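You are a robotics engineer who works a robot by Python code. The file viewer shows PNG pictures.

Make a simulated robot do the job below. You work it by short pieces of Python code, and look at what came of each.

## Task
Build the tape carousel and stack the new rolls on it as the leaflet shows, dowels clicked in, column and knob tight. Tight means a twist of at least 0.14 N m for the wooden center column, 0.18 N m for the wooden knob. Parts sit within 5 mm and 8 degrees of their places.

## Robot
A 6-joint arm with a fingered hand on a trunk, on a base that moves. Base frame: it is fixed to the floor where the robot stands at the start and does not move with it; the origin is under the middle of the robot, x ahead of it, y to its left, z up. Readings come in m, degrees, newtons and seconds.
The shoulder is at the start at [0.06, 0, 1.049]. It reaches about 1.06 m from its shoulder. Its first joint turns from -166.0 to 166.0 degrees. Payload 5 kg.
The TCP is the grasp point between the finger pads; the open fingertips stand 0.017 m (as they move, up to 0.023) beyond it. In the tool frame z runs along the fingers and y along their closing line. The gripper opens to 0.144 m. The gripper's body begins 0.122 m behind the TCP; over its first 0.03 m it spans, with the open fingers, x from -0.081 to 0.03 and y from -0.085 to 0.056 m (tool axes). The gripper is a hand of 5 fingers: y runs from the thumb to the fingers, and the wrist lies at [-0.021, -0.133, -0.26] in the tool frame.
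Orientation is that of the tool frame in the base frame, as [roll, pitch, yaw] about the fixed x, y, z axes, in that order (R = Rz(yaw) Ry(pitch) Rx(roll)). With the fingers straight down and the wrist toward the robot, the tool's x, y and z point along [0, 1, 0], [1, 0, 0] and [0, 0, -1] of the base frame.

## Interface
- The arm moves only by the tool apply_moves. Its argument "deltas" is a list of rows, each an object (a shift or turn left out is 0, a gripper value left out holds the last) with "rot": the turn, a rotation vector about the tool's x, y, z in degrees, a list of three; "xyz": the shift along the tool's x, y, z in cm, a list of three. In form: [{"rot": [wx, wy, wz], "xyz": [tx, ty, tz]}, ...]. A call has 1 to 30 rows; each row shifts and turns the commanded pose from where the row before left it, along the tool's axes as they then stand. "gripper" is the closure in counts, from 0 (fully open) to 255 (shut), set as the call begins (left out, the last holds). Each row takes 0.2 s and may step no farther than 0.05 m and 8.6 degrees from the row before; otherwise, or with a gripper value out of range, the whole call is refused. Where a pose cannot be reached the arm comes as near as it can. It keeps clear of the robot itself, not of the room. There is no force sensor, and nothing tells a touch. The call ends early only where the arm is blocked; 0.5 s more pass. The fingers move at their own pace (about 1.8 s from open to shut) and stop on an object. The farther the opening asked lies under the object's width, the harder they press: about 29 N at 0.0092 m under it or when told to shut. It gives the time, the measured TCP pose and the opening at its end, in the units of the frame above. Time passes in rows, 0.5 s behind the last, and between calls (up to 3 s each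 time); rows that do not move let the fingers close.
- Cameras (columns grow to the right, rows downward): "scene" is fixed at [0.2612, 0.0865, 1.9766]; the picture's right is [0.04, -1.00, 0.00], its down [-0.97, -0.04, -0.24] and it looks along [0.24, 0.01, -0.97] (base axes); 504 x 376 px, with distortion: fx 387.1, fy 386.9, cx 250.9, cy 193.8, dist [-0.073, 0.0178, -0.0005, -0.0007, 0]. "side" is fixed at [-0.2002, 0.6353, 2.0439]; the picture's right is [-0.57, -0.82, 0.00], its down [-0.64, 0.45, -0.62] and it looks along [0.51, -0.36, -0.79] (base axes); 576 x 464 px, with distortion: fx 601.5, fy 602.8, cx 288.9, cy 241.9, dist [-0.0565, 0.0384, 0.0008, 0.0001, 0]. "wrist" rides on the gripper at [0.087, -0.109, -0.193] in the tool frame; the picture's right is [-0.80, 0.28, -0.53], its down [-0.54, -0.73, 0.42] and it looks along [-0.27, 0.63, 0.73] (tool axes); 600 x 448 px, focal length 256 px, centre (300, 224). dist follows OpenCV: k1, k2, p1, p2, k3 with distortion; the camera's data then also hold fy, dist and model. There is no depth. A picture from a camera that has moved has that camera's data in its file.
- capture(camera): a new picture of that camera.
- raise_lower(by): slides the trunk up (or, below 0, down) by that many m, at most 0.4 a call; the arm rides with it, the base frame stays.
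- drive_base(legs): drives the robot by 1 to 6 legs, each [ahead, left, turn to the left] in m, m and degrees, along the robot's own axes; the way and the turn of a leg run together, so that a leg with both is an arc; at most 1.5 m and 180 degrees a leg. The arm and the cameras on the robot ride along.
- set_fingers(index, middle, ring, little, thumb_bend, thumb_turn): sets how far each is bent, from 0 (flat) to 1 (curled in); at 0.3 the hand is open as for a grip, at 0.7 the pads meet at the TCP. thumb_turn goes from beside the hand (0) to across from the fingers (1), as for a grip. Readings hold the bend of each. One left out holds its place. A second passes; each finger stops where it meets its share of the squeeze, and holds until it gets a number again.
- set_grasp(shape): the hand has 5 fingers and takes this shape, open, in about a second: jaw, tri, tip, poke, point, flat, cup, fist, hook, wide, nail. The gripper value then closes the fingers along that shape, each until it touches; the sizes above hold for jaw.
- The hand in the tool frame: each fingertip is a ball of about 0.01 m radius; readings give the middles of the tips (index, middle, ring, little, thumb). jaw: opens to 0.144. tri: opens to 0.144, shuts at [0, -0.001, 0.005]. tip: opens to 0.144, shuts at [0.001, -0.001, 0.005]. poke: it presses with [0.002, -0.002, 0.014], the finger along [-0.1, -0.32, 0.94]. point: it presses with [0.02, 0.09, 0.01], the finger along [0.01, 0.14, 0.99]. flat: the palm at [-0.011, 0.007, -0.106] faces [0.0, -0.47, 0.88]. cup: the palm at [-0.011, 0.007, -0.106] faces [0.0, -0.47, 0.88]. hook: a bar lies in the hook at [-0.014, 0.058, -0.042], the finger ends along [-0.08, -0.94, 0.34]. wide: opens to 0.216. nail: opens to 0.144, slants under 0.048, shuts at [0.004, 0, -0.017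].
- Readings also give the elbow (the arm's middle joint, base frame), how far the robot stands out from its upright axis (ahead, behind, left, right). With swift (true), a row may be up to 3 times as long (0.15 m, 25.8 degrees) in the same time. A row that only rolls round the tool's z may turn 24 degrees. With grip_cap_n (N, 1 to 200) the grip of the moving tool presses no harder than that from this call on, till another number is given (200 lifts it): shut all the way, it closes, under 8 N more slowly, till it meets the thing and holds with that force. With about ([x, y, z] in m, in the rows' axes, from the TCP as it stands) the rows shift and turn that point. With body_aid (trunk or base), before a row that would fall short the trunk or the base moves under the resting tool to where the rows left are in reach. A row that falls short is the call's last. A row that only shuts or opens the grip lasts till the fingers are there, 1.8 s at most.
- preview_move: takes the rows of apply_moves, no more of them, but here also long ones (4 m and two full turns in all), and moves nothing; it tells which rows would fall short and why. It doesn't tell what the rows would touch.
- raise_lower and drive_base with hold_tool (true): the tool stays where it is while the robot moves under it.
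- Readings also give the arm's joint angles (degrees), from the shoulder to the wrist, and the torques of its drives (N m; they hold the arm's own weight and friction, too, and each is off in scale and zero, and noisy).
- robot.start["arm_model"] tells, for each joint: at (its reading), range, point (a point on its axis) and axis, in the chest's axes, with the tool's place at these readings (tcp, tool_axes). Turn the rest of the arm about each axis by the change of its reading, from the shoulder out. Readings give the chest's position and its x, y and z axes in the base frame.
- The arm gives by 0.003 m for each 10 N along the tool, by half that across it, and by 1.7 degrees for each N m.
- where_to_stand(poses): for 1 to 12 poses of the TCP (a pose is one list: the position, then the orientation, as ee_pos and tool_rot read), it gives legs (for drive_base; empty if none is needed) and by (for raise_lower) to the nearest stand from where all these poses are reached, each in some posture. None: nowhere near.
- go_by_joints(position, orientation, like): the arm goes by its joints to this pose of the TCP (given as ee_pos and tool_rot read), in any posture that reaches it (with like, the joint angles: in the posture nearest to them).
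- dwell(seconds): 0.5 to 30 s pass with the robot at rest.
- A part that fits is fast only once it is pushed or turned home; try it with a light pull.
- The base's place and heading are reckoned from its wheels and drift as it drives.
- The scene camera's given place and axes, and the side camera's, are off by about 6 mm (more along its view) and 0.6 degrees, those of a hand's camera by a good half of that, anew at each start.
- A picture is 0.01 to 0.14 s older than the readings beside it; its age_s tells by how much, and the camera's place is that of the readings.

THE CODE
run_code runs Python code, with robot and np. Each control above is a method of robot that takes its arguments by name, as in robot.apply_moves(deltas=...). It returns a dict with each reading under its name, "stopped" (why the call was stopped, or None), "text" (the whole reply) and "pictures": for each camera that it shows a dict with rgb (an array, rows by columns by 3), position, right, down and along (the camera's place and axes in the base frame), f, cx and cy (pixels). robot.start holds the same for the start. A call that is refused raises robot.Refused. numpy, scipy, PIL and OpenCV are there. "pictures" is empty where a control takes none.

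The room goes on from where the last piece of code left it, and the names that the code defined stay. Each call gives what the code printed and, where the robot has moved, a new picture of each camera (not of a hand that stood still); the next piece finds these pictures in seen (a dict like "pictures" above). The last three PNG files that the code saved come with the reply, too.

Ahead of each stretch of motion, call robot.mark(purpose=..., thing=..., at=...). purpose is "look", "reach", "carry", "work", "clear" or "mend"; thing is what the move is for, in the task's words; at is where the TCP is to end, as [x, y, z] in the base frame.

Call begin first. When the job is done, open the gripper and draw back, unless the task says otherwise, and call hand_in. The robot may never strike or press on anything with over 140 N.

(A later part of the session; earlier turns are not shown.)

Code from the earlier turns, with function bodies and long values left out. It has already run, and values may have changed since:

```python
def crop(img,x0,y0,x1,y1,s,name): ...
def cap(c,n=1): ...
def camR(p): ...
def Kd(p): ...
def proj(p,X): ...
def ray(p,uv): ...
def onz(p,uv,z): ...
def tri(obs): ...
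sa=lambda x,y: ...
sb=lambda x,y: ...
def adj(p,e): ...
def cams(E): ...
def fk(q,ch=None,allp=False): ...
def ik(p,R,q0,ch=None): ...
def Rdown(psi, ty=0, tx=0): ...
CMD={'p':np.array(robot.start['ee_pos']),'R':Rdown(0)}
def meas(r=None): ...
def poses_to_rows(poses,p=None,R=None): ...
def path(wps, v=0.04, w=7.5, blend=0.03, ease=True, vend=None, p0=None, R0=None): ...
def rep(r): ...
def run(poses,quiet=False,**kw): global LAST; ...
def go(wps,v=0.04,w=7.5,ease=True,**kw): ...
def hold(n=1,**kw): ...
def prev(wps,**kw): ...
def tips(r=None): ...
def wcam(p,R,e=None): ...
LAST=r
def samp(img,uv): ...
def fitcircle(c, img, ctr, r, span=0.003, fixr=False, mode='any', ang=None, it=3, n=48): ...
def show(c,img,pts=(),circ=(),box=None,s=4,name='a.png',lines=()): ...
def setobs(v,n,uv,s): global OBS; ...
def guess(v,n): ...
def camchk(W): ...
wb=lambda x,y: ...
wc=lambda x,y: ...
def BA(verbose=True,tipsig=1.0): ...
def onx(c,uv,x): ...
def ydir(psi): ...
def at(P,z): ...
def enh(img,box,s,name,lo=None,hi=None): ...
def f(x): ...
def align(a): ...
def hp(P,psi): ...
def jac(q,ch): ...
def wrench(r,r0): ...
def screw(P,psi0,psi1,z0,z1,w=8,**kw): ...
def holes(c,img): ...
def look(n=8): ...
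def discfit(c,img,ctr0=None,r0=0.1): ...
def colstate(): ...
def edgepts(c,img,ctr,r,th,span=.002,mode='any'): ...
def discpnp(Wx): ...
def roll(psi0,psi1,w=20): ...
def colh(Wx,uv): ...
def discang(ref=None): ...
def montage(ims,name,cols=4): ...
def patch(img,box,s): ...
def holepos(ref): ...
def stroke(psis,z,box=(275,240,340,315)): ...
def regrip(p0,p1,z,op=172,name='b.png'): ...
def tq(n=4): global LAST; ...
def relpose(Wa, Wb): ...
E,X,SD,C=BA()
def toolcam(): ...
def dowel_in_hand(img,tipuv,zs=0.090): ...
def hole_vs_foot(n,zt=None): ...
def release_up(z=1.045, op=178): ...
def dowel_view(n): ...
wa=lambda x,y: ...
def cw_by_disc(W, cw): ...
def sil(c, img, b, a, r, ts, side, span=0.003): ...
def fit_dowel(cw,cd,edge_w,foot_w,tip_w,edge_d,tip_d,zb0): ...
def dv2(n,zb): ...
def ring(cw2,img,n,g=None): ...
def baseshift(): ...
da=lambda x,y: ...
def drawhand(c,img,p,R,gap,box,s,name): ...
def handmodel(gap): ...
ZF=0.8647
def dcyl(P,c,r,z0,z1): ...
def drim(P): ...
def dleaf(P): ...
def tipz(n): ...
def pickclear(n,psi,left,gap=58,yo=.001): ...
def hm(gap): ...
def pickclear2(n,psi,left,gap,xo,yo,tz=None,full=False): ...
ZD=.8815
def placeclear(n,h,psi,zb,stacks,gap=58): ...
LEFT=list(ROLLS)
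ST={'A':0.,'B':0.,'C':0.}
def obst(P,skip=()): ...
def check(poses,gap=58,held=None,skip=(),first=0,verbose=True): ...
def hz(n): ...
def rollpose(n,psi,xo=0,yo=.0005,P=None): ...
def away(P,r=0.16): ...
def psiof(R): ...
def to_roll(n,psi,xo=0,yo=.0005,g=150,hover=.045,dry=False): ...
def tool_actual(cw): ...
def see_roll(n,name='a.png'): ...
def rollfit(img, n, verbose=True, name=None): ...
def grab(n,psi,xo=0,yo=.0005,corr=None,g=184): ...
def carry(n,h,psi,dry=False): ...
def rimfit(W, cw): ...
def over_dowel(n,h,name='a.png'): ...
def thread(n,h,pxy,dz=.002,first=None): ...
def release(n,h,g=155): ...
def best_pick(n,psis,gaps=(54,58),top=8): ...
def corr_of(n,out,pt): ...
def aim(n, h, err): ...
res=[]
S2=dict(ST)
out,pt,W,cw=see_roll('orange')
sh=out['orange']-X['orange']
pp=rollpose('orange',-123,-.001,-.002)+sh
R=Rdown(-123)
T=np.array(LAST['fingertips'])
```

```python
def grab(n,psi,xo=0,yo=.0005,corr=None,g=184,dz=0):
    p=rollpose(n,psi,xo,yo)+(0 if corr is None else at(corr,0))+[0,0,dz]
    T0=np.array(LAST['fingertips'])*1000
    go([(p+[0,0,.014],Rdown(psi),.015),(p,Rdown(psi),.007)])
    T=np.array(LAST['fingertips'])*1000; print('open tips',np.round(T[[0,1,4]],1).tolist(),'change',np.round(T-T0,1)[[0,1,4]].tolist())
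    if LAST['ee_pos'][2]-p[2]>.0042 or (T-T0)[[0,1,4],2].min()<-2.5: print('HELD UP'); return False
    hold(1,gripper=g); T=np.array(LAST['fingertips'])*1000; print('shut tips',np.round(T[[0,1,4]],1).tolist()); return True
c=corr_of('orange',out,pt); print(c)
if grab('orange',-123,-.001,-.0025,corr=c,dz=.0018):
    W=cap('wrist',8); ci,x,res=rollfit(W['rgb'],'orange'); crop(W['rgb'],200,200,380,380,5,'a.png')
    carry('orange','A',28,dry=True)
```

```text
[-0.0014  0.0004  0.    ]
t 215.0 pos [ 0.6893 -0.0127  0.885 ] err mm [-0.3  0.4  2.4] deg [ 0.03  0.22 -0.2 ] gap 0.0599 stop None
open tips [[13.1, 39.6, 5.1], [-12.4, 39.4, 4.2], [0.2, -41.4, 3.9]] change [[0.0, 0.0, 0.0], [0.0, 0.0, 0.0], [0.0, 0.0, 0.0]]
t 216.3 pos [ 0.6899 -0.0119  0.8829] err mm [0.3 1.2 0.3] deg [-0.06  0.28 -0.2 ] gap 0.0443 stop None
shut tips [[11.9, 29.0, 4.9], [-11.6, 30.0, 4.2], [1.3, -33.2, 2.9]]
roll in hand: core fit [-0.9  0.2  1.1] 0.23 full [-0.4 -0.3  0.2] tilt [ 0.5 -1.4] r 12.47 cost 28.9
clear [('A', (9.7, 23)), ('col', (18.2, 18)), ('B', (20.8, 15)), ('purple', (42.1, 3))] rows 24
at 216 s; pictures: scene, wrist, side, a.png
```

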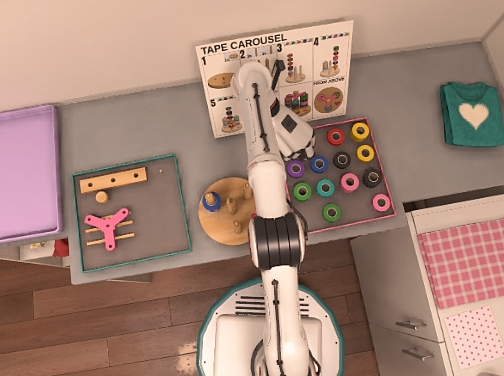

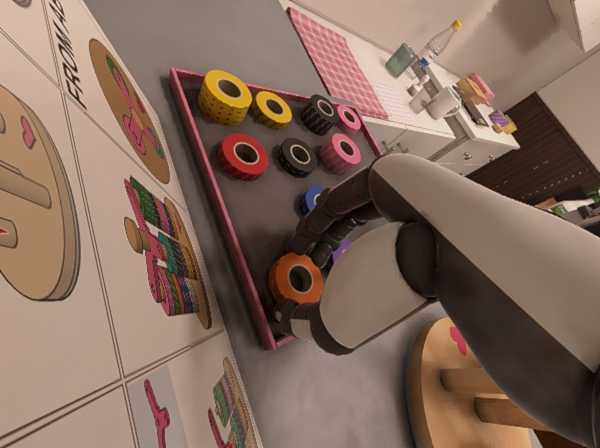

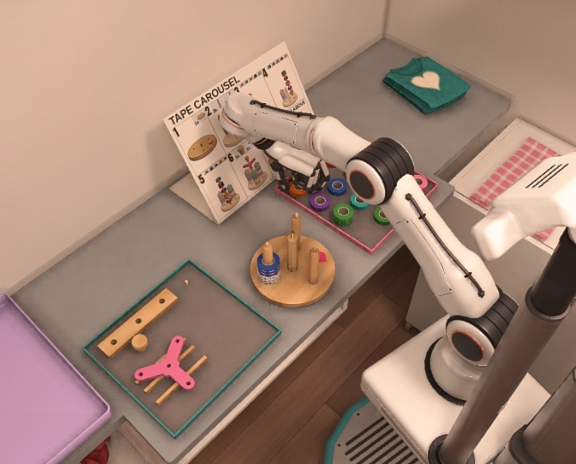

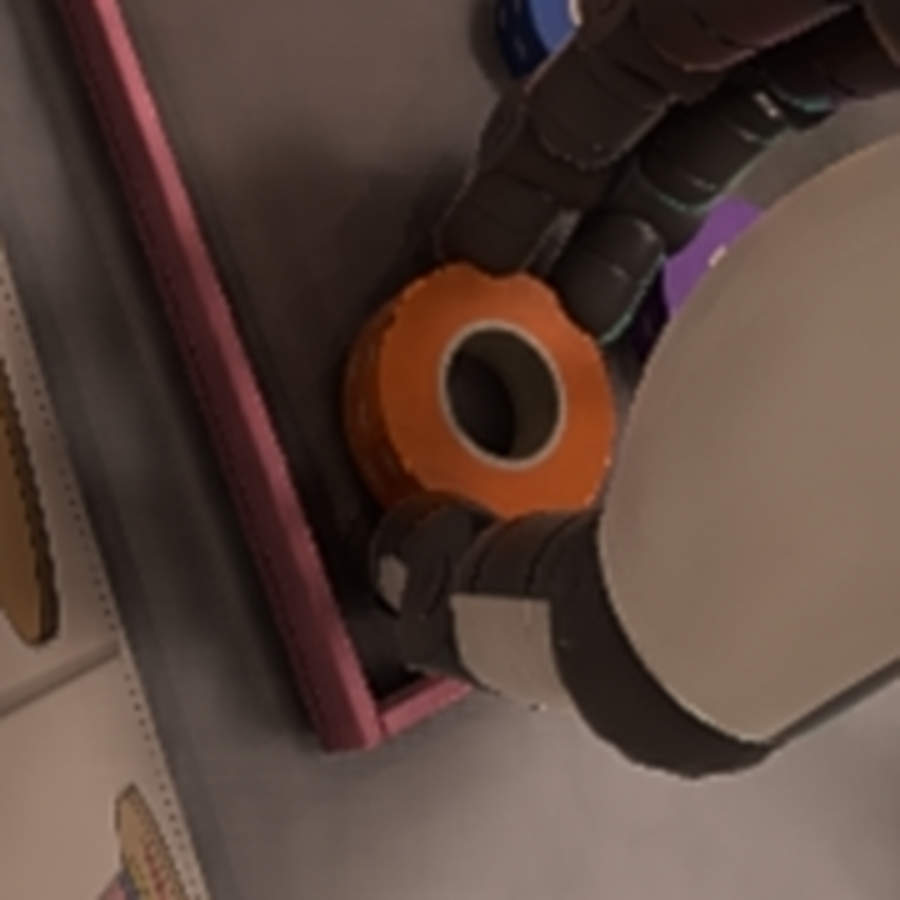

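```python
carry('orange','A',28)
err,W,cw2=over_dowel('orange','A'); print('aim',aim('orange','A',err),CMD['p'])
```

```text
clear [('A', (9.7, 23)), ('col', (18.2, 18)), ('B', (20.8, 15)), ('purple', (42.1, 3))] rows 24
t 221.6 pos [0.4938 0.2126 1.0346] err mm [-0.3  1.3  1.5] deg [ 0.27  0.14 -0.1 ] gap 0.0427 stop None
rim [ 0.4 -0.8  0. ] 100.85 0.08 arc 198
roll in hand: core fit [-0.7 -1.5  1.1] 0.4 full [-0.8 -1.6  1.3] tilt [ 0.5 -1.3] r 12.7 cost 39.0
hand-cmd [ 0.8  0.7 -0.8] ee-cmd [-0.3  1.3  1.5] roll-dowel [-0.9 -1.   0. ]
a.png origin 100 160 scale 4
aim [0.4944 0.2131] [0.4941 0.2113 1.0331]
at 222 s; pictures: scene, wrist, side, a.png
```

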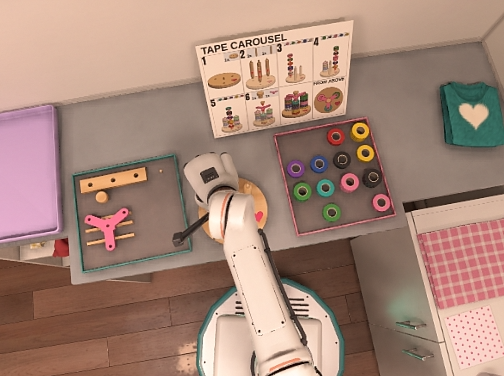

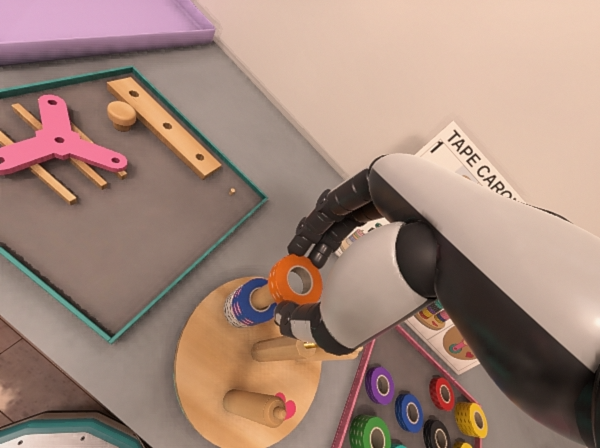

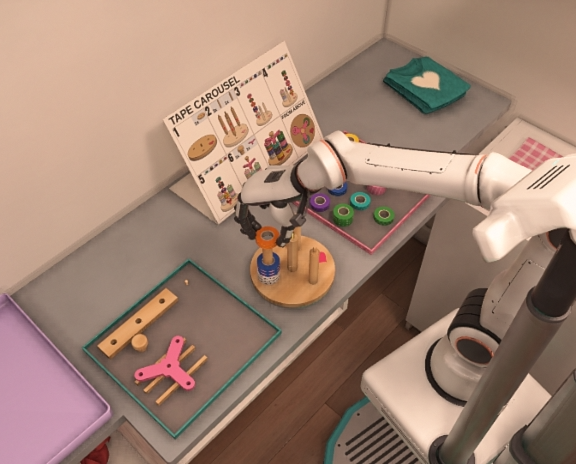

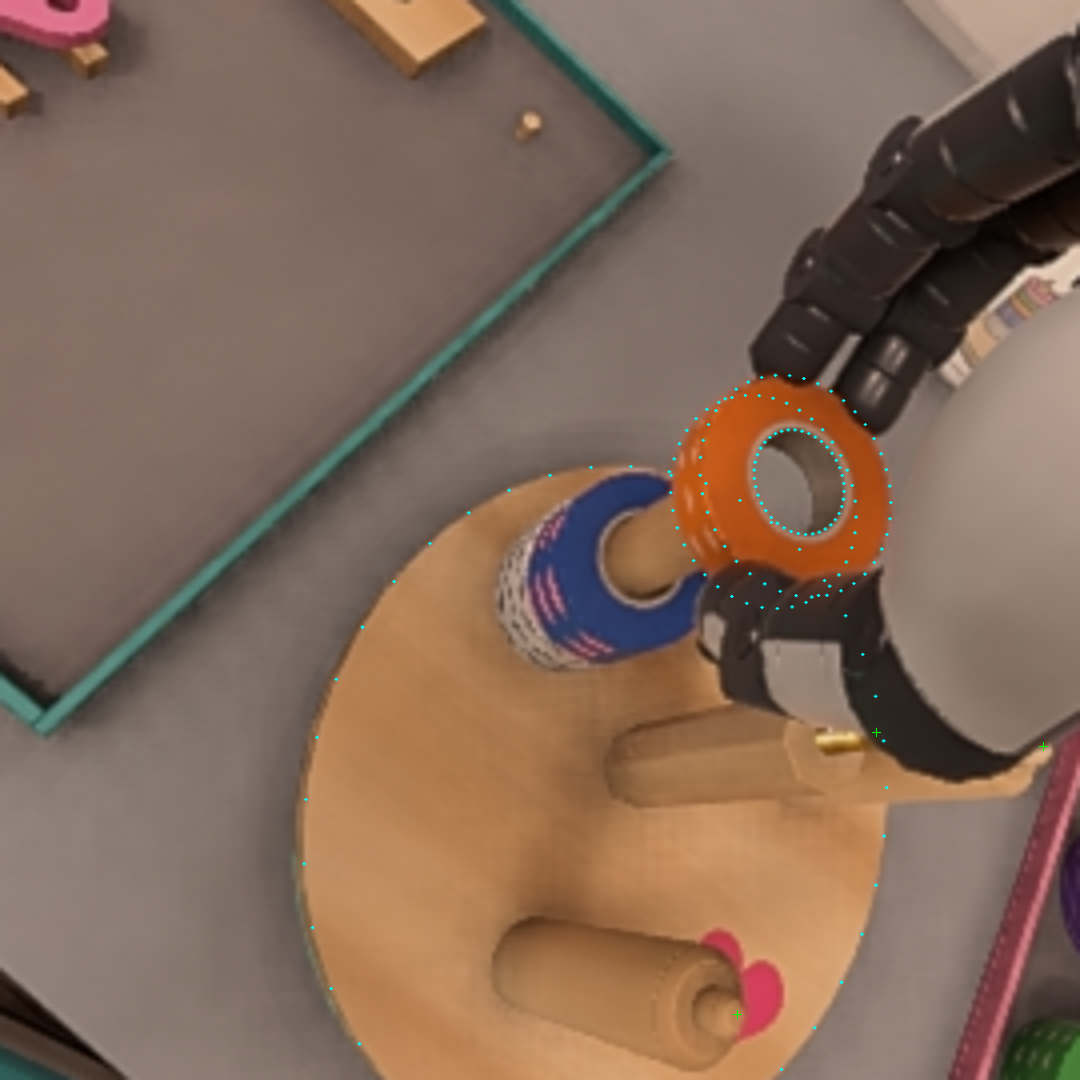

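```python
def aim(n,h,err,cw2,typ=(.0009,.0007)):
    e=(tool_actual(cw2)[0]-CMD['p'])[:2]; return CMD['p'][:2]-err[:2]+.6*(e-np.array(typ))
a=aim('orange','A',err,cw2); print(a)
r0=thread('orange','A',a,dz=.002)
best_pick('greenN',range(-20,100,6),gaps=(58,),top=20)
W=cap('wrist',6); crop(W['rgb'],130,160,400,430,4,'a.png')
```

```text
[0.4949 0.2122]
t 223.9 pos [0.4943 0.2134 0.9591] err mm [-0.6  1.2 -0.5] deg [ 0.22  0.23 -0.1 ] gap 0.0437 stop None
tips [[11.9, 29.0, 4.8999999999999995], [-13.4, 29.9, 4.8999999999999995], [0.7, -35.2, 3.7]] before [[11.9, 29.0, 4.8999999999999995], [-11.6, 30.0, 4.2], [0.8, -34.2, 4.0]]
(np.float64(5.7), 94, 58, 0, 0.0005, np.float64(20.0), 'greenW', np.float64(4.7))
(np.float64(5.7), 88, 58, 0, 0.0005, np.float64(15.8), 'greenW', np.float64(4.7))
(np.float64(5.7), 82, 58, 0, 0.0005, np.float64(12.5), 'greenW', np.float64(4.7))
(np.float64(5.7), 76, 58, 0, 0.0005, np.float64(10.4), 'greenW', np.float64(4.7))
(np.float64(5.7), 70, 58, 0, 0.0005, np.float64(7.7), 'rim', np.float64(4.7))
(np.float64(5.2), 64, 58, 0.002, 0, np.float64(6.1), 'rim', np.float64(4.5))
(np.float64(3.0), 58, 58, 0, -0.002, np.float64(3.0), 'rim', np.float64(2.5))
(np.float64(0.4), 52, 58, 0, -0.002, np.float64(0.4), 'teal', np.float64(2.4))
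(np.float64(-1.6), -20, 58, 0.002, -0.002, np.float64(-1.3), 'rim', np.float64(2.5))
(np.float64(-2.1), 46, 58, -0.002, -0.002, np.float64(-1.8), 'teal', np.float64(2.5))
(np.float64(-4.0), -14, 58, 0.002, -0.001, np.float64(-3.7), 'teal', np.float64(3.5))
(np.float64(-4.6), 40, 58, 0, 0.0005, np.float64(-4.6), 'teal', np.float64(4.7))
(np.float64(-5.7), -8, 58, 0, 0.0005, np.float64(-5.7), 'teal', np.float64(4.7))
(np.float64(-5.8), 16, 58, 0, -0.002, np.float64(-5.8), 'rim', np.float64(2.4))
(np.float64(-5.9), 34, 58, 0, 0.0005, np.float64(-5.9), 'teal', np.float64(4.7))
(np.float64(-6.1), 10, 58, -0.002, -0.002, np.float64(-5.8), 'teal', np.float64(2.5))
(np.float64(-6.5), 28, 58, 0, 0, np.float64(-6.5), 'teal', np.float64(4.4))
(np.float64(-6.5), 22, 58, 0, -0.001, np.float64(-6.5), 'teal', np.float64(3.4))
(np.float64(-6.5), -2, 58, 0, 0, np.float64(-6.5), 'teal', np.float64(4.5))
(np.float64(-6.7), 4, 58, 0, -0.001, np.float64(-6.7), 'teal', np.float64(3.4))
at 224 s; pictures: scene, wrist, side, a.png
```

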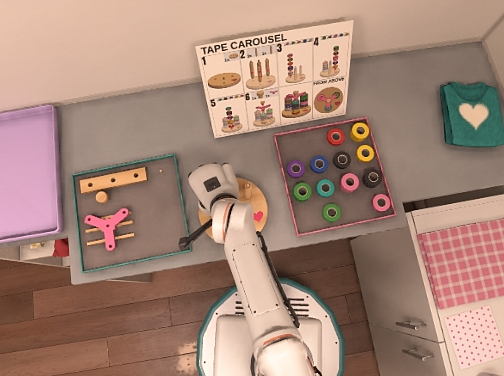

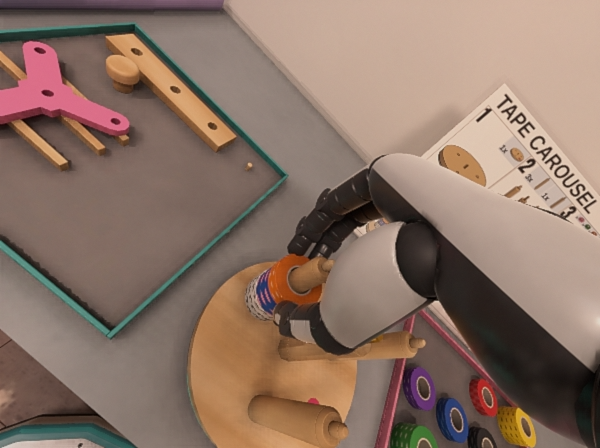

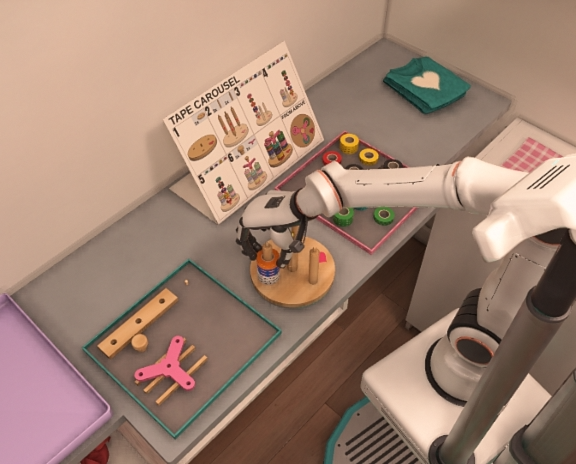

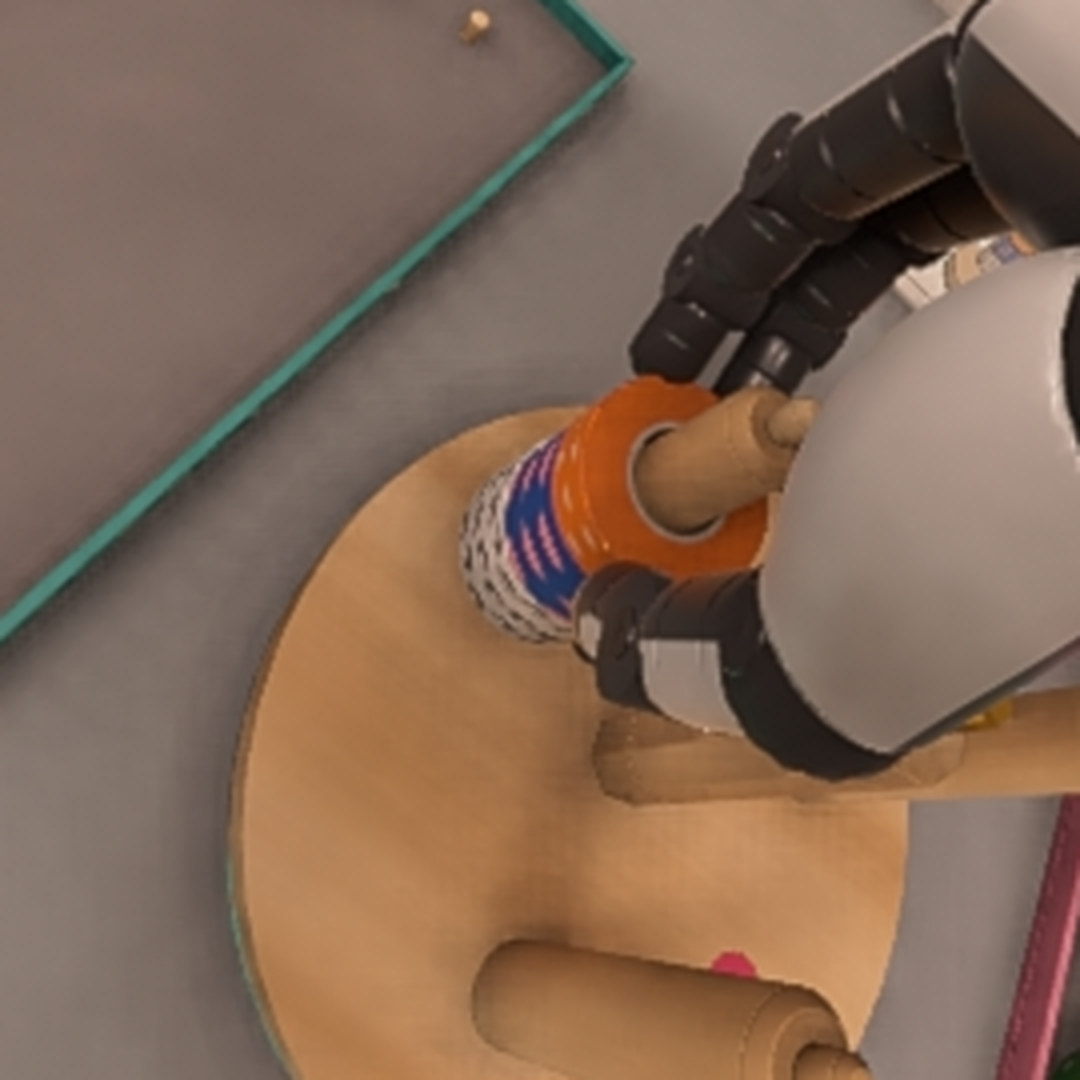

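```python
def qof(p,psi):
    q,e=ik(p,Rdown(psi),[-np.degrees(np.arctan2(p[1],p[0])),20,0,100,0,60,-psi*1.2-30]); return np.round(q),round(e,3)
q,e=qof(rollpose('greenN',72),72); print(q,e)
assert e<.01 and abs(q[6])<165
release('orange','A',155)
to_roll('greenN',72,0,.0005,hover=.04)
out,pt,W,cw=see_roll('greenN')
```

```text
[  34.   18.    0.  112.   16.   80. -149.] 0.0
t 225.4 pos [0.4943 0.2134 0.9592] err mm [-0.6  1.2 -0.4] deg [ 0.27  0.14 -0.2 ] gap 0.056 stop None
clear [('B', (14.6, 6)), ('col', (17.2, 3)), ('A', (18.8, 1)), ('greenN', (29.0, 13))] rows 14
t 229.4 pos [ 0.4865 -0.1337  0.9219] err mm [-0.3  1.7  1.1] deg [ 0.1  -0.03  0.1 ] gap 0.0588 stop None
seen {'blackN': [0.5, 0.4], 'blackW': [0.1, 0.5], 'greenN': [-0.5, 0.6]} hand-cmd [-0.6  1.5  0.5]
a.png origin 170 200 scale 5
at 229 s; pictures: scene, wrist, side, a.png
```

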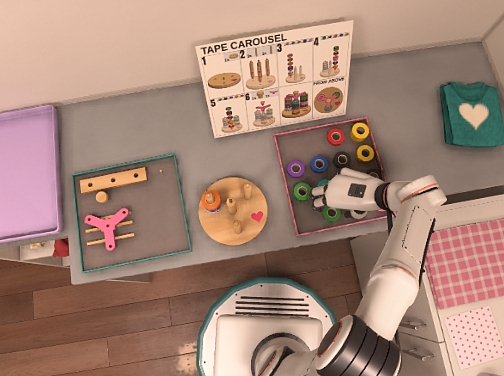

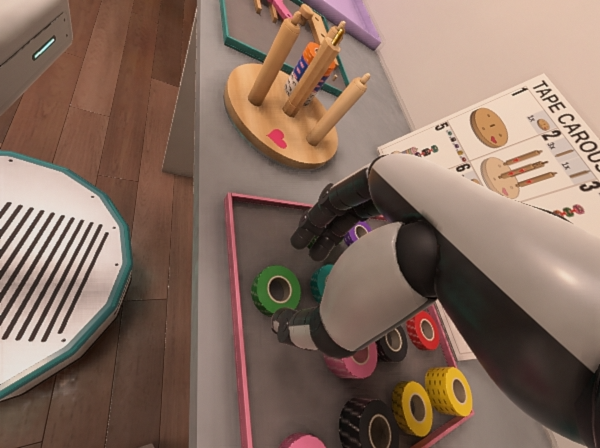

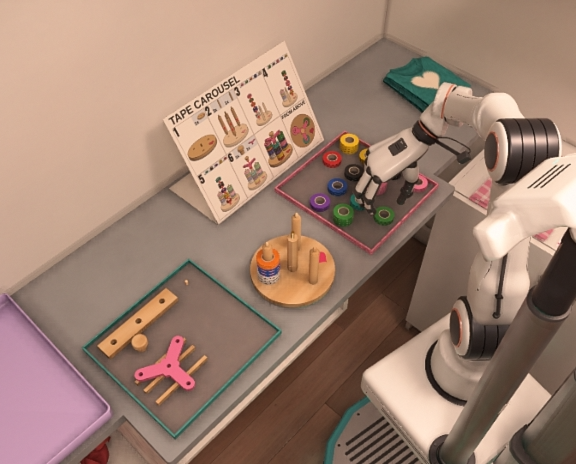

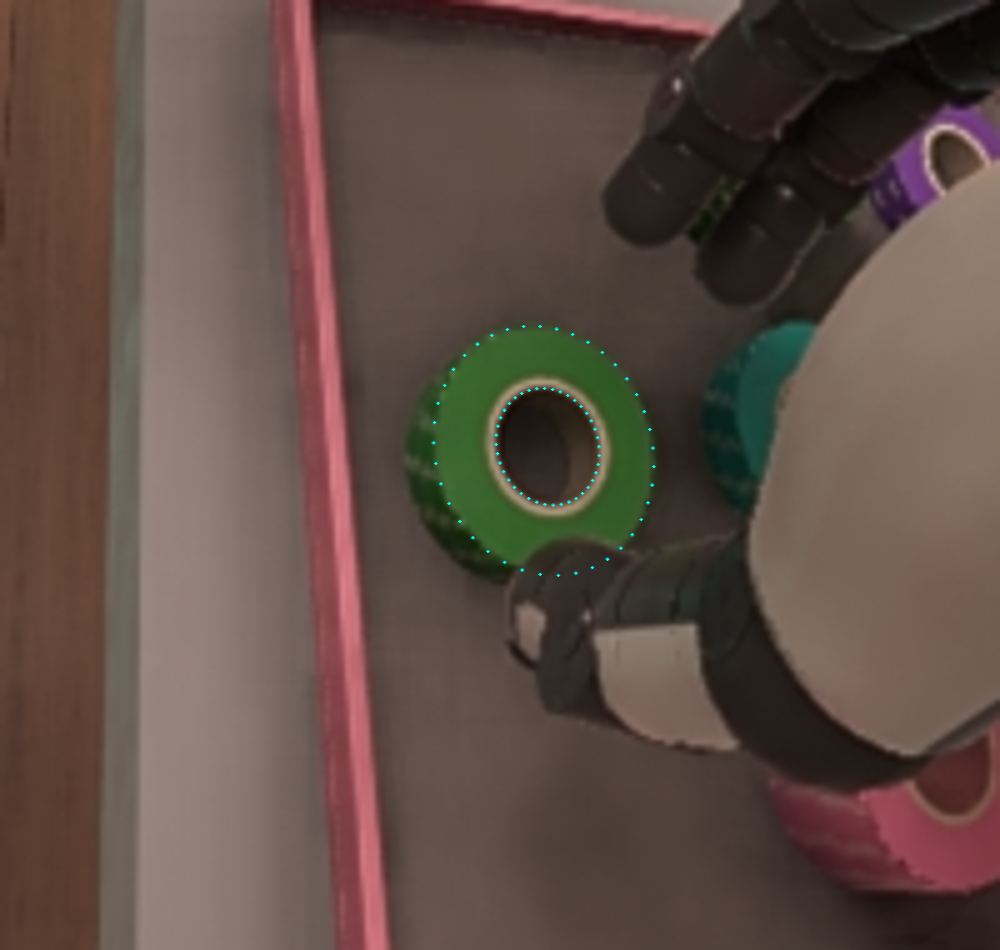

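```python
def do_roll(n,h,psi,xo,yo,psi2,out,pt,dzg=0,dz=.002,typ=(.0009,.0007)):
    global err,W,cw2
    c=corr_of(n,out,pt); print('corr',np.round(c*1000,1)); assert np.linalg.norm(c)<.004
    if not grab(n,psi,xo,yo,corr=c,dz=dzg): return False
    Wg=cap('wrist',6); ci,x,res=rollfit(Wg['rgb'],n)
    if not(.040<LAST['finger_gap']<.048 and np.abs(x[:2]).max()<.005 and np.abs(x[3:5]).max()<.06): print('CHECK GRIP'); crop(Wg['rgb'],200,200,380,380,5,'a.png'); return False
    carry(n,h,psi2)
    err,W,cw2=over_dowel(n,h,name='b.png'); a=aim(n,h,err,cw2,typ); print('aim',a)
    if np.linalg.norm(err)>.005: print('CHECK AIM'); return False
    thread(n,h,a,dz=dz)
    W=cap('wrist',6); crop(W['rgb'],130,160,400,430,4,'a.png'); return True
do_roll('greenN','A',72,0,.0005,28,out,pt,dzg=0)
```

```text
corr [-0.1 -0.   0. ]
t 230.9 pos [ 0.4852 -0.1342  0.8829] err mm [-1.5  1.2  2.1] deg [0.03 0.1  0.1 ] gap 0.0587 stop None
open tips [[12.6, 39.8, 4.7], [-12.4, 39.5, 5.8], [0.1, -40.5, 4.3]] change [[0.0, 0.0, 0.0], [0.0, 0.0, 0.0], [0.0, 0.0, 0.0]]
t 231.6 pos [ 0.487  -0.1335  0.8823] err mm [0.3 1.9 1.5] deg [0.03 0.1  0.2 ] gap 0.0453 stop None
shut tips [[12.2, 32.3, 5.8], [-12.7, 31.2, 5.6], [0.5, -35.8, 5.2]]
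roll in hand: core fit [ 0.2 -0.3  1.1] 0.24 full [ 0.2 -0.3  1. ] tilt [ 0.3 -0.6] r 12.49 cost 38.6
clear [('A', (9.7, 15)), ('col', (13.6, 13)), ('B', (21.7, 10)), ('C', (37.1, 12))] rows 16
t 235.3 pos [0.4944 0.2138 1.0345] err mm [0.3 2.5 1.4] deg [ 0.18 -0.13 -0.  ] gap 0.0429 stop None
rim [1.2 0.6 0. ] 100.45 0.08 arc 186
roll in hand: core fit [-0.1 -0.2  1.1] 0.34 full [-0.   0.2  1.6] tilt [ 0.5 -0.8] r 12.66 cost 28.9
hand-cmd [ 0.5  1.9 -0.4] ee-cmd [0.3 2.5 1.4] roll-dowel [0.1 1.7 0. ]
b.png origin 100 160 scale 4
aim [0.4937 0.2103]
t 237.4 pos [0.4933 0.2119 0.9766] err mm [-0.4  1.6  2. ] deg [ 0.18 -0.13 -0.  ] gap 0.0432 stop None
tips [[11.5, 31.099999999999998, 5.1000000000000005], [-12.3, 30.900000000000002, 5.8999999999999995], [-0.1, -33.9, 3.7]] before [[12.6, 31.4, 6.3], [-12.3, 30.900000000000002, 5.8999999999999995], [-0.1, -33.9, 3.7]]
at 237 s; pictures: scene, wrist, side, b.png, a.png
```

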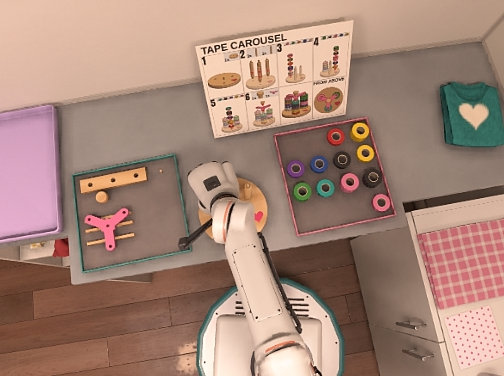

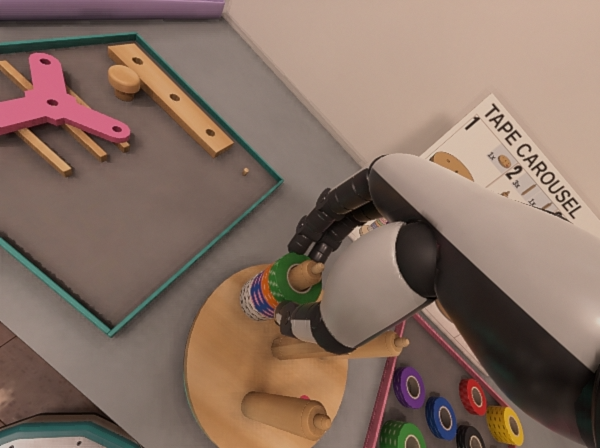

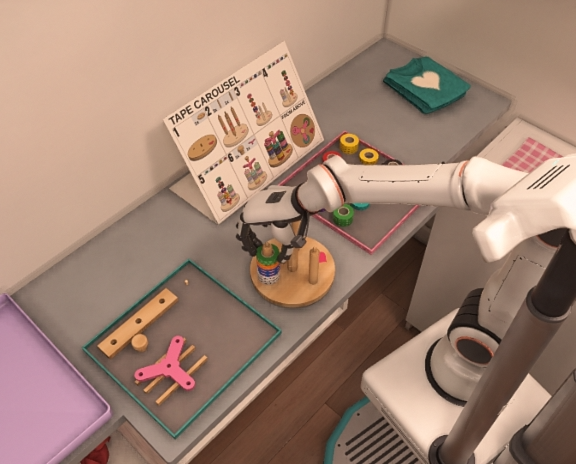

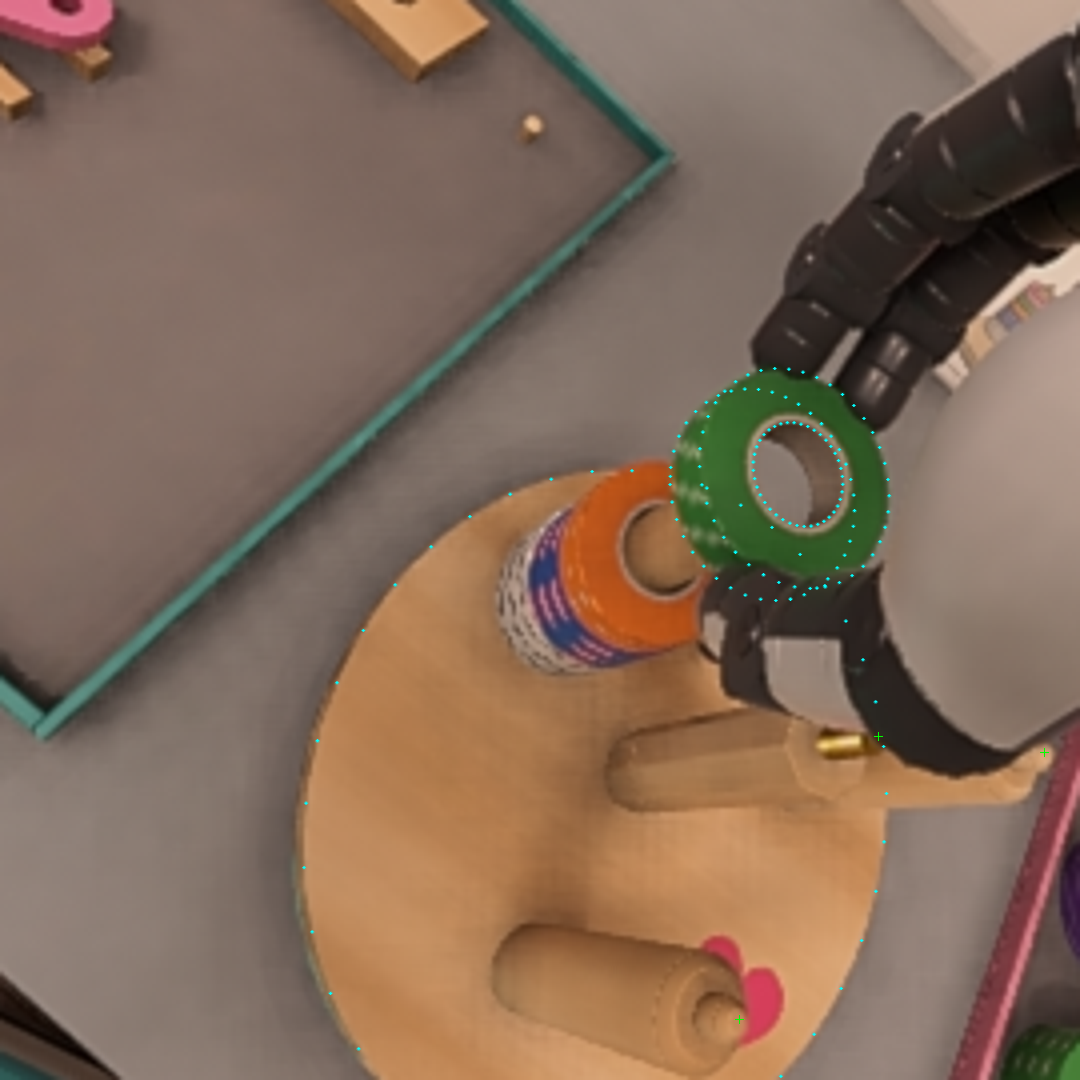

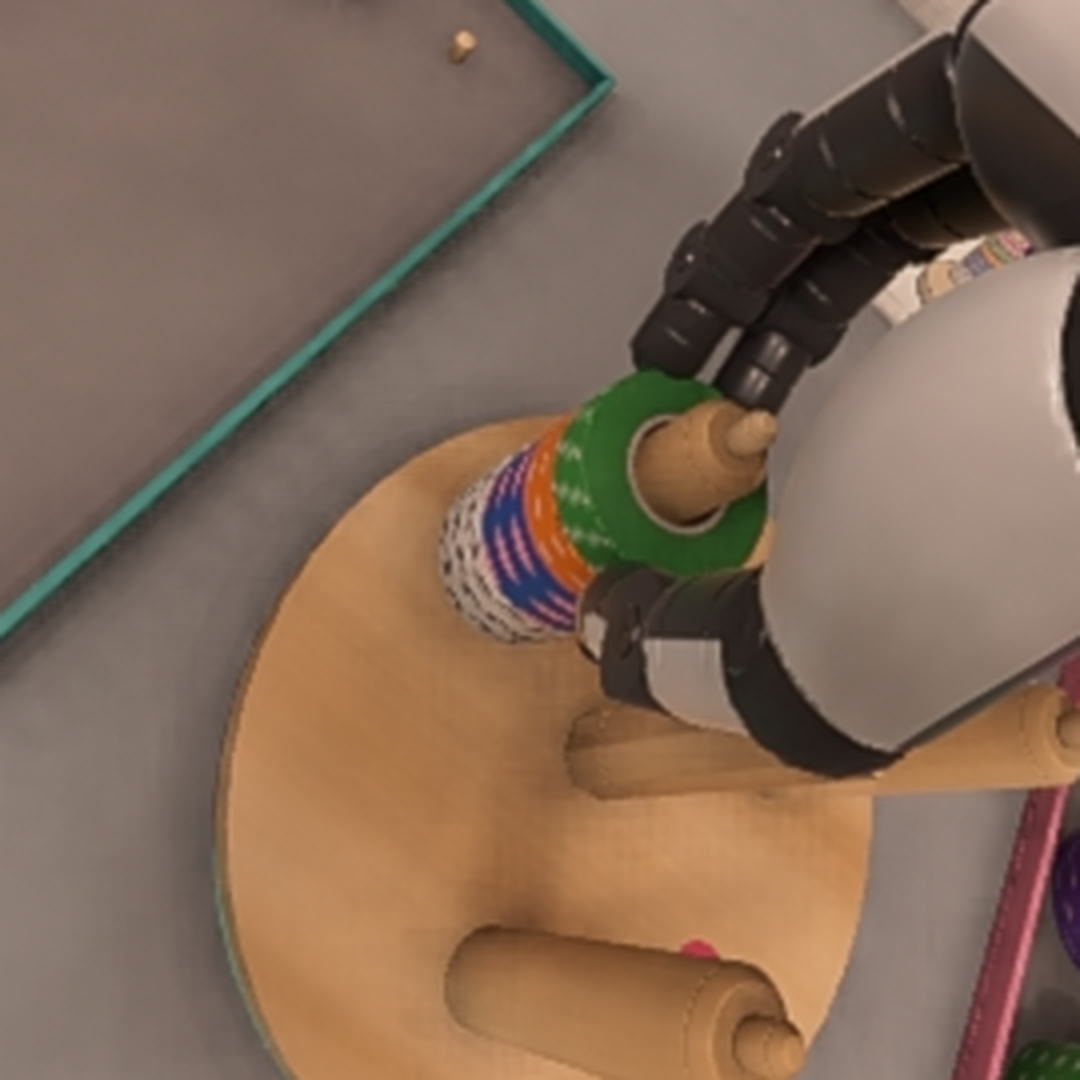

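```python
def fine(n,psis,th=.0125,gaps=(54,58),top=6,xs=(-.004,-.002,-.001,0,.001,.002,.004),ys=np.arange(-.005,.0041,.0005)):
    res=[]
    for psi in psis:
        b=[]
        for gap in gaps:
            for xo in xs:
                for yo in ys:
                    d=pickclear2(n,psi,LEFT,gap,xo,yo,tz=ZF+th,full=True); k=min(d,key=d.get)
                    b.append((round(float(d[k])-abs(xo)*50,2),int(psi),gap,xo,round(float(yo),4),{k:float(v) for k,v in d.items() if v<8}))
        res.append(max(b,key=lambda a:a[0]))
    for r in sorted(res,key=lambda a:-a[0])[:top]: print(r)
for th in (.0125,.0145,.017,.020):
    print(th); fine('pinkN',range(40,72,4),th,top=3)
print(qof(rollpose('pinkN',56),56))
fine('pinkN',range(-180,180,8),.0125,gaps=(54,),top=6)
```

```text
0.0125
(0.1, 56, 54, -0.004, -0.002, {'rim': 0.3, 'blackW': 0.3, 'pinkN': 0.7})
(-1.0, 60, 54, -0.004, -0.0035, {'rim': -0.5, 'blackW': 4.0, 'pinkN': -0.8})
(-2.0, 64, 54, -0.004, -0.0045, {'rim': -1.5, 'blackW': 7.9, 'pinkN': -1.8})
0.0145
(0.6, 56, 54, -0.004, -0.0015, {'rim': 0.9, 'blackW': 0.8, 'pinkN': 1.2})
(-0.4, 60, 54, -0.004, -0.0025, {'rim': -0.2, 'blackW': 4.2, 'pinkN': 0.2})
(-1.3, 64, 54, -0.004, -0.0035, {'rim': -1.1, 'blackW': 7.9, 'pinkN': -0.8})
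0.017
(1.1, 56, 54, -0.004, -0.0, {'rim': 1.6, 'blackW': 1.3, 'pinkN': 2.3})
(0.8, 60, 54, -0.004, -0.002, {'rim': 1.1, 'blackW': 4.3, 'pinkN': 1.0})
(-0.1, 64, 54, -0.004, -0.0025, {'rim': 0.1, 'pinkN': 0.5})
0.02
(2.7, 60, 54, -0.004, -0.001, {'rim': 3.0, 'blackW': 5.1, 'pinkN': 2.9})
(2.0, 56, 58, -0.004, 0.0025, {'rim': 2.2, 'blackW': 2.2, 'pinkN': 2.6})
(2.0, 64, 54, -0.004, -0.0015, {'rim': 2.2, 'pinkN': 2.5})
(array([  45.,   30.,    0.,   94.,   15.,   83., -143.]), np.float64(0.0))
(-1.0, 60, 54, -0.004, -0.0035, {'rim': -0.5, 'blackW': 4.0, 'pinkN': -0.8})
(-1.7, 156, 54, 0.004, 0.0035, {'rim': -1.5, 'pinkN': -1.2})
(-2.1, 100, 54, 0, 0.004, {'rim': -2.1, 'pinkN': -0.5})
(-2.1, 108, 54, -0.004, 0.004, {'rim': -1.9, 'pinkN': -1.7})
(-2.1, 148, 54, 0.004, -0.001, {'rim': -1.9, 'pinkN': 1.7})
(-2.3, 92, 54, 0.004, 0.004, {'rim': -2.1, 'pinkN': -1.7})
at 237 s; pictures: none, as the robot has not moved
```

```python
n='pinkN'; X0=X[n].copy()
for psi in (58,62,66,70):
  for xo in (-.004,-.002,0):
    d1=pickclear2(n,psi,LEFT,58,xo,-.0035,tz=ZF+.020,full=True)
    R=Rdown(psi); out_=[]
    for s in (.012,.016):
        X[n]=X0+R@[xo*.3,s,0]
        d3=pickclear2(n,psi,LEFT,58,-.002,-.002,tz=ZF+.0125,full=True); X[n]=X0.copy()
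        out_.append({k:float(v) for k,v in d3.items() if v<9})
    print(psi,xo,{k:float(v) for k,v in d1.items() if v<9},out_)
print(qof(rollpose(n,66),66))
```

```text
58 -0.004 {'rim': 3.8, 'blackW': 2.8, 'pinkN': 2.5} [{'rim': 3.0, 'pinkW': 4.4, 'blackW': -0.8, 'pinkN': 2.5}, {'rim': 5.3, 'pinkW': 0.9, 'blackW': -0.4, 'pinkN': 2.5}]
58 -0.002 {'rim': 3.0, 'blackW': 0.9, 'pinkN': 2.3} [{'rim': 3.4, 'pinkW': 4.5, 'blackW': -0.2, 'pinkN': 2.5}, {'rim': 5.7, 'pinkW': 1.0, 'blackW': 0.2, 'pinkN': 2.5}]
58 0 {'rim': 2.3, 'blackW': -1.0, 'pinkN': 2.3} [{'rim': 3.7, 'pinkW': 4.6, 'blackW': 0.4, 'pinkN': 2.5}, {'rim': 6.1, 'pinkW': 1.1, 'blackW': 0.8, 'pinkN': 2.5}]
62 -0.004 {'rim': 2.7, 'blackW': 6.5, 'pinkN': 2.5} [{'rim': 1.9, 'pinkW': 4.0, 'blackW': 3.7, 'pinkN': 2.5}, {'rim': 4.3, 'pinkW': 0.5, 'blackW': 4.1, 'pinkN': 2.5}]
62 -0.002 {'rim': 2.1, 'blackW': 4.5, 'pinkN': 2.3} [{'rim': 2.2, 'pinkW': 3.9, 'blackW': 4.3, 'pinkN': 2.5}, {'rim': 4.6, 'pinkW': 0.4, 'blackW': 4.7, 'pinkN': 2.5}]
62 0 {'rim': 1.6, 'blackW': 2.5, 'pinkN': 2.3} [{'rim': 2.5, 'pinkW': 3.8, 'blackW': 4.9, 'pinkN': 2.5}, {'rim': 4.9, 'pinkW': 0.3, 'blackW': 5.3, 'pinkN': 2.5}]
66 -0.004 {'rim': 1.9, 'pinkN': 2.5} [{'rim': 0.9, 'pinkW': 2.8, 'blackW': 7.9, 'pinkN': 2.5}, {'rim': 3.3, 'pinkW': -0.7, 'blackW': 8.3, 'pinkN': 2.5}]
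66 -0.002 {'rim': 1.5, 'blackW': 8.2, 'pinkN': 2.3} [{'rim': 1.2, 'pinkW': 2.8, 'blackW': 8.5, 'pinkN': 2.5}, {'rim': 3.6, 'pinkW': -0.7, 'blackW': 8.9, 'pinkN': 2.5}]
66 0 {'rim': 1.2, 'blackW': 6.2, 'pinkN': 2.3} [{'rim': 1.4, 'pinkW': 2.8, 'pinkN': 2.5}, {'rim': 3.9, 'pinkW': -0.6, 'pinkN': 2.5}]
70 -0.004 {'rim': 1.3, 'pinkN': 2.5} [{'rim': 0.1, 'pinkW': 2.5, 'pinkN': 2.5}, {'rim': 2.4, 'pinkW': -0.9, 'pinkN': 2.5}]
70 -0.002 {'rim': 1.1, 'pinkN': 2.3} [{'rim': 0.3, 'pinkW': 2.6, 'pinkN': 2.5}, {'rim': 2.7, 'pinkW': -0.8, 'pinkN': 2.5}]
70 0 {'rim': 1.0, 'pinkN': 2.3} [{'rim': 0.5, 'pinkW': 2.8, 'pinkN': 2.5}, {'rim': 2.9, 'pinkW': -0.6, 'pinkN': 2.5}]
(array([  44.,   33.,    0.,   89.,    9.,   90., -151.]), np.float64(0.0))
at 237 s; pictures: none, as the robot has not moved
```

```python
release('greenN','A',158)
to_roll('pinkN',58,-.004,-.002,g=158,hover=.04)
out,pt,W,cw=see_roll('pinkN')
def overlay(n,psi,xo,yo,name='b.png'):
    sh=out[n]-X[n]; pp=rollpose(n,psi,xo,yo)+sh; R=Rdown(psi); T=np.array(LAST['fingertips']); Q=[X[k]+sh for k in('p1','p2','p3','p4')]
    L=[]
    for i in range(4):
        a,b=Q[i],Q[(i+1)%4]; d=(b-a)/np.linalg.norm(b-a); t=np.clip((out[n]-a)@d,0,np.linalg.norm(b-a)); c=a+d*t
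        if np.linalg.norm((c-out[n])[:2])<.07: L.append((a+d*max(t-.07,0),a+d*min(t+.07,np.linalg.norm(b-a))))
    _=show(cw,W['rgb'],lines=L,circ=[(at(pp+R@T[i],X['p1'][2]),.0095) for i in (0,1,4)]+[(at(out[n],X['p1'][2]),.026)],box=(210,235,350,375),s=7,name=name)
overlay('pinkN',58,-.004,-.002)
```

```text
t 239.4 pos [0.495  0.2112 0.9757] err mm [1.3 0.9 1.1] deg [ 0.18 -0.13  0.1 ] gap 0.054 stop None
clear [('B', (14.9, 6)), ('col', (15.5, 3)), ('blackW', (17.5, 16)), ('A', (18.7, 0))] rows 17
t 244.0 pos [ 0.5206 -0.2772  0.9219] err mm [0.3 1.6 1.1] deg [ 0.03 -0.14 -0.3 ] gap 0.054 stop None
seen {'pinkN': [-0.9, 1.1]} hand-cmd [-0.5  2.2  0.8]
a.png origin 170 200 scale 5
b.png origin 210 235 scale 7
at 244 s; pictures: scene, wrist, side, a.png, b.png
```

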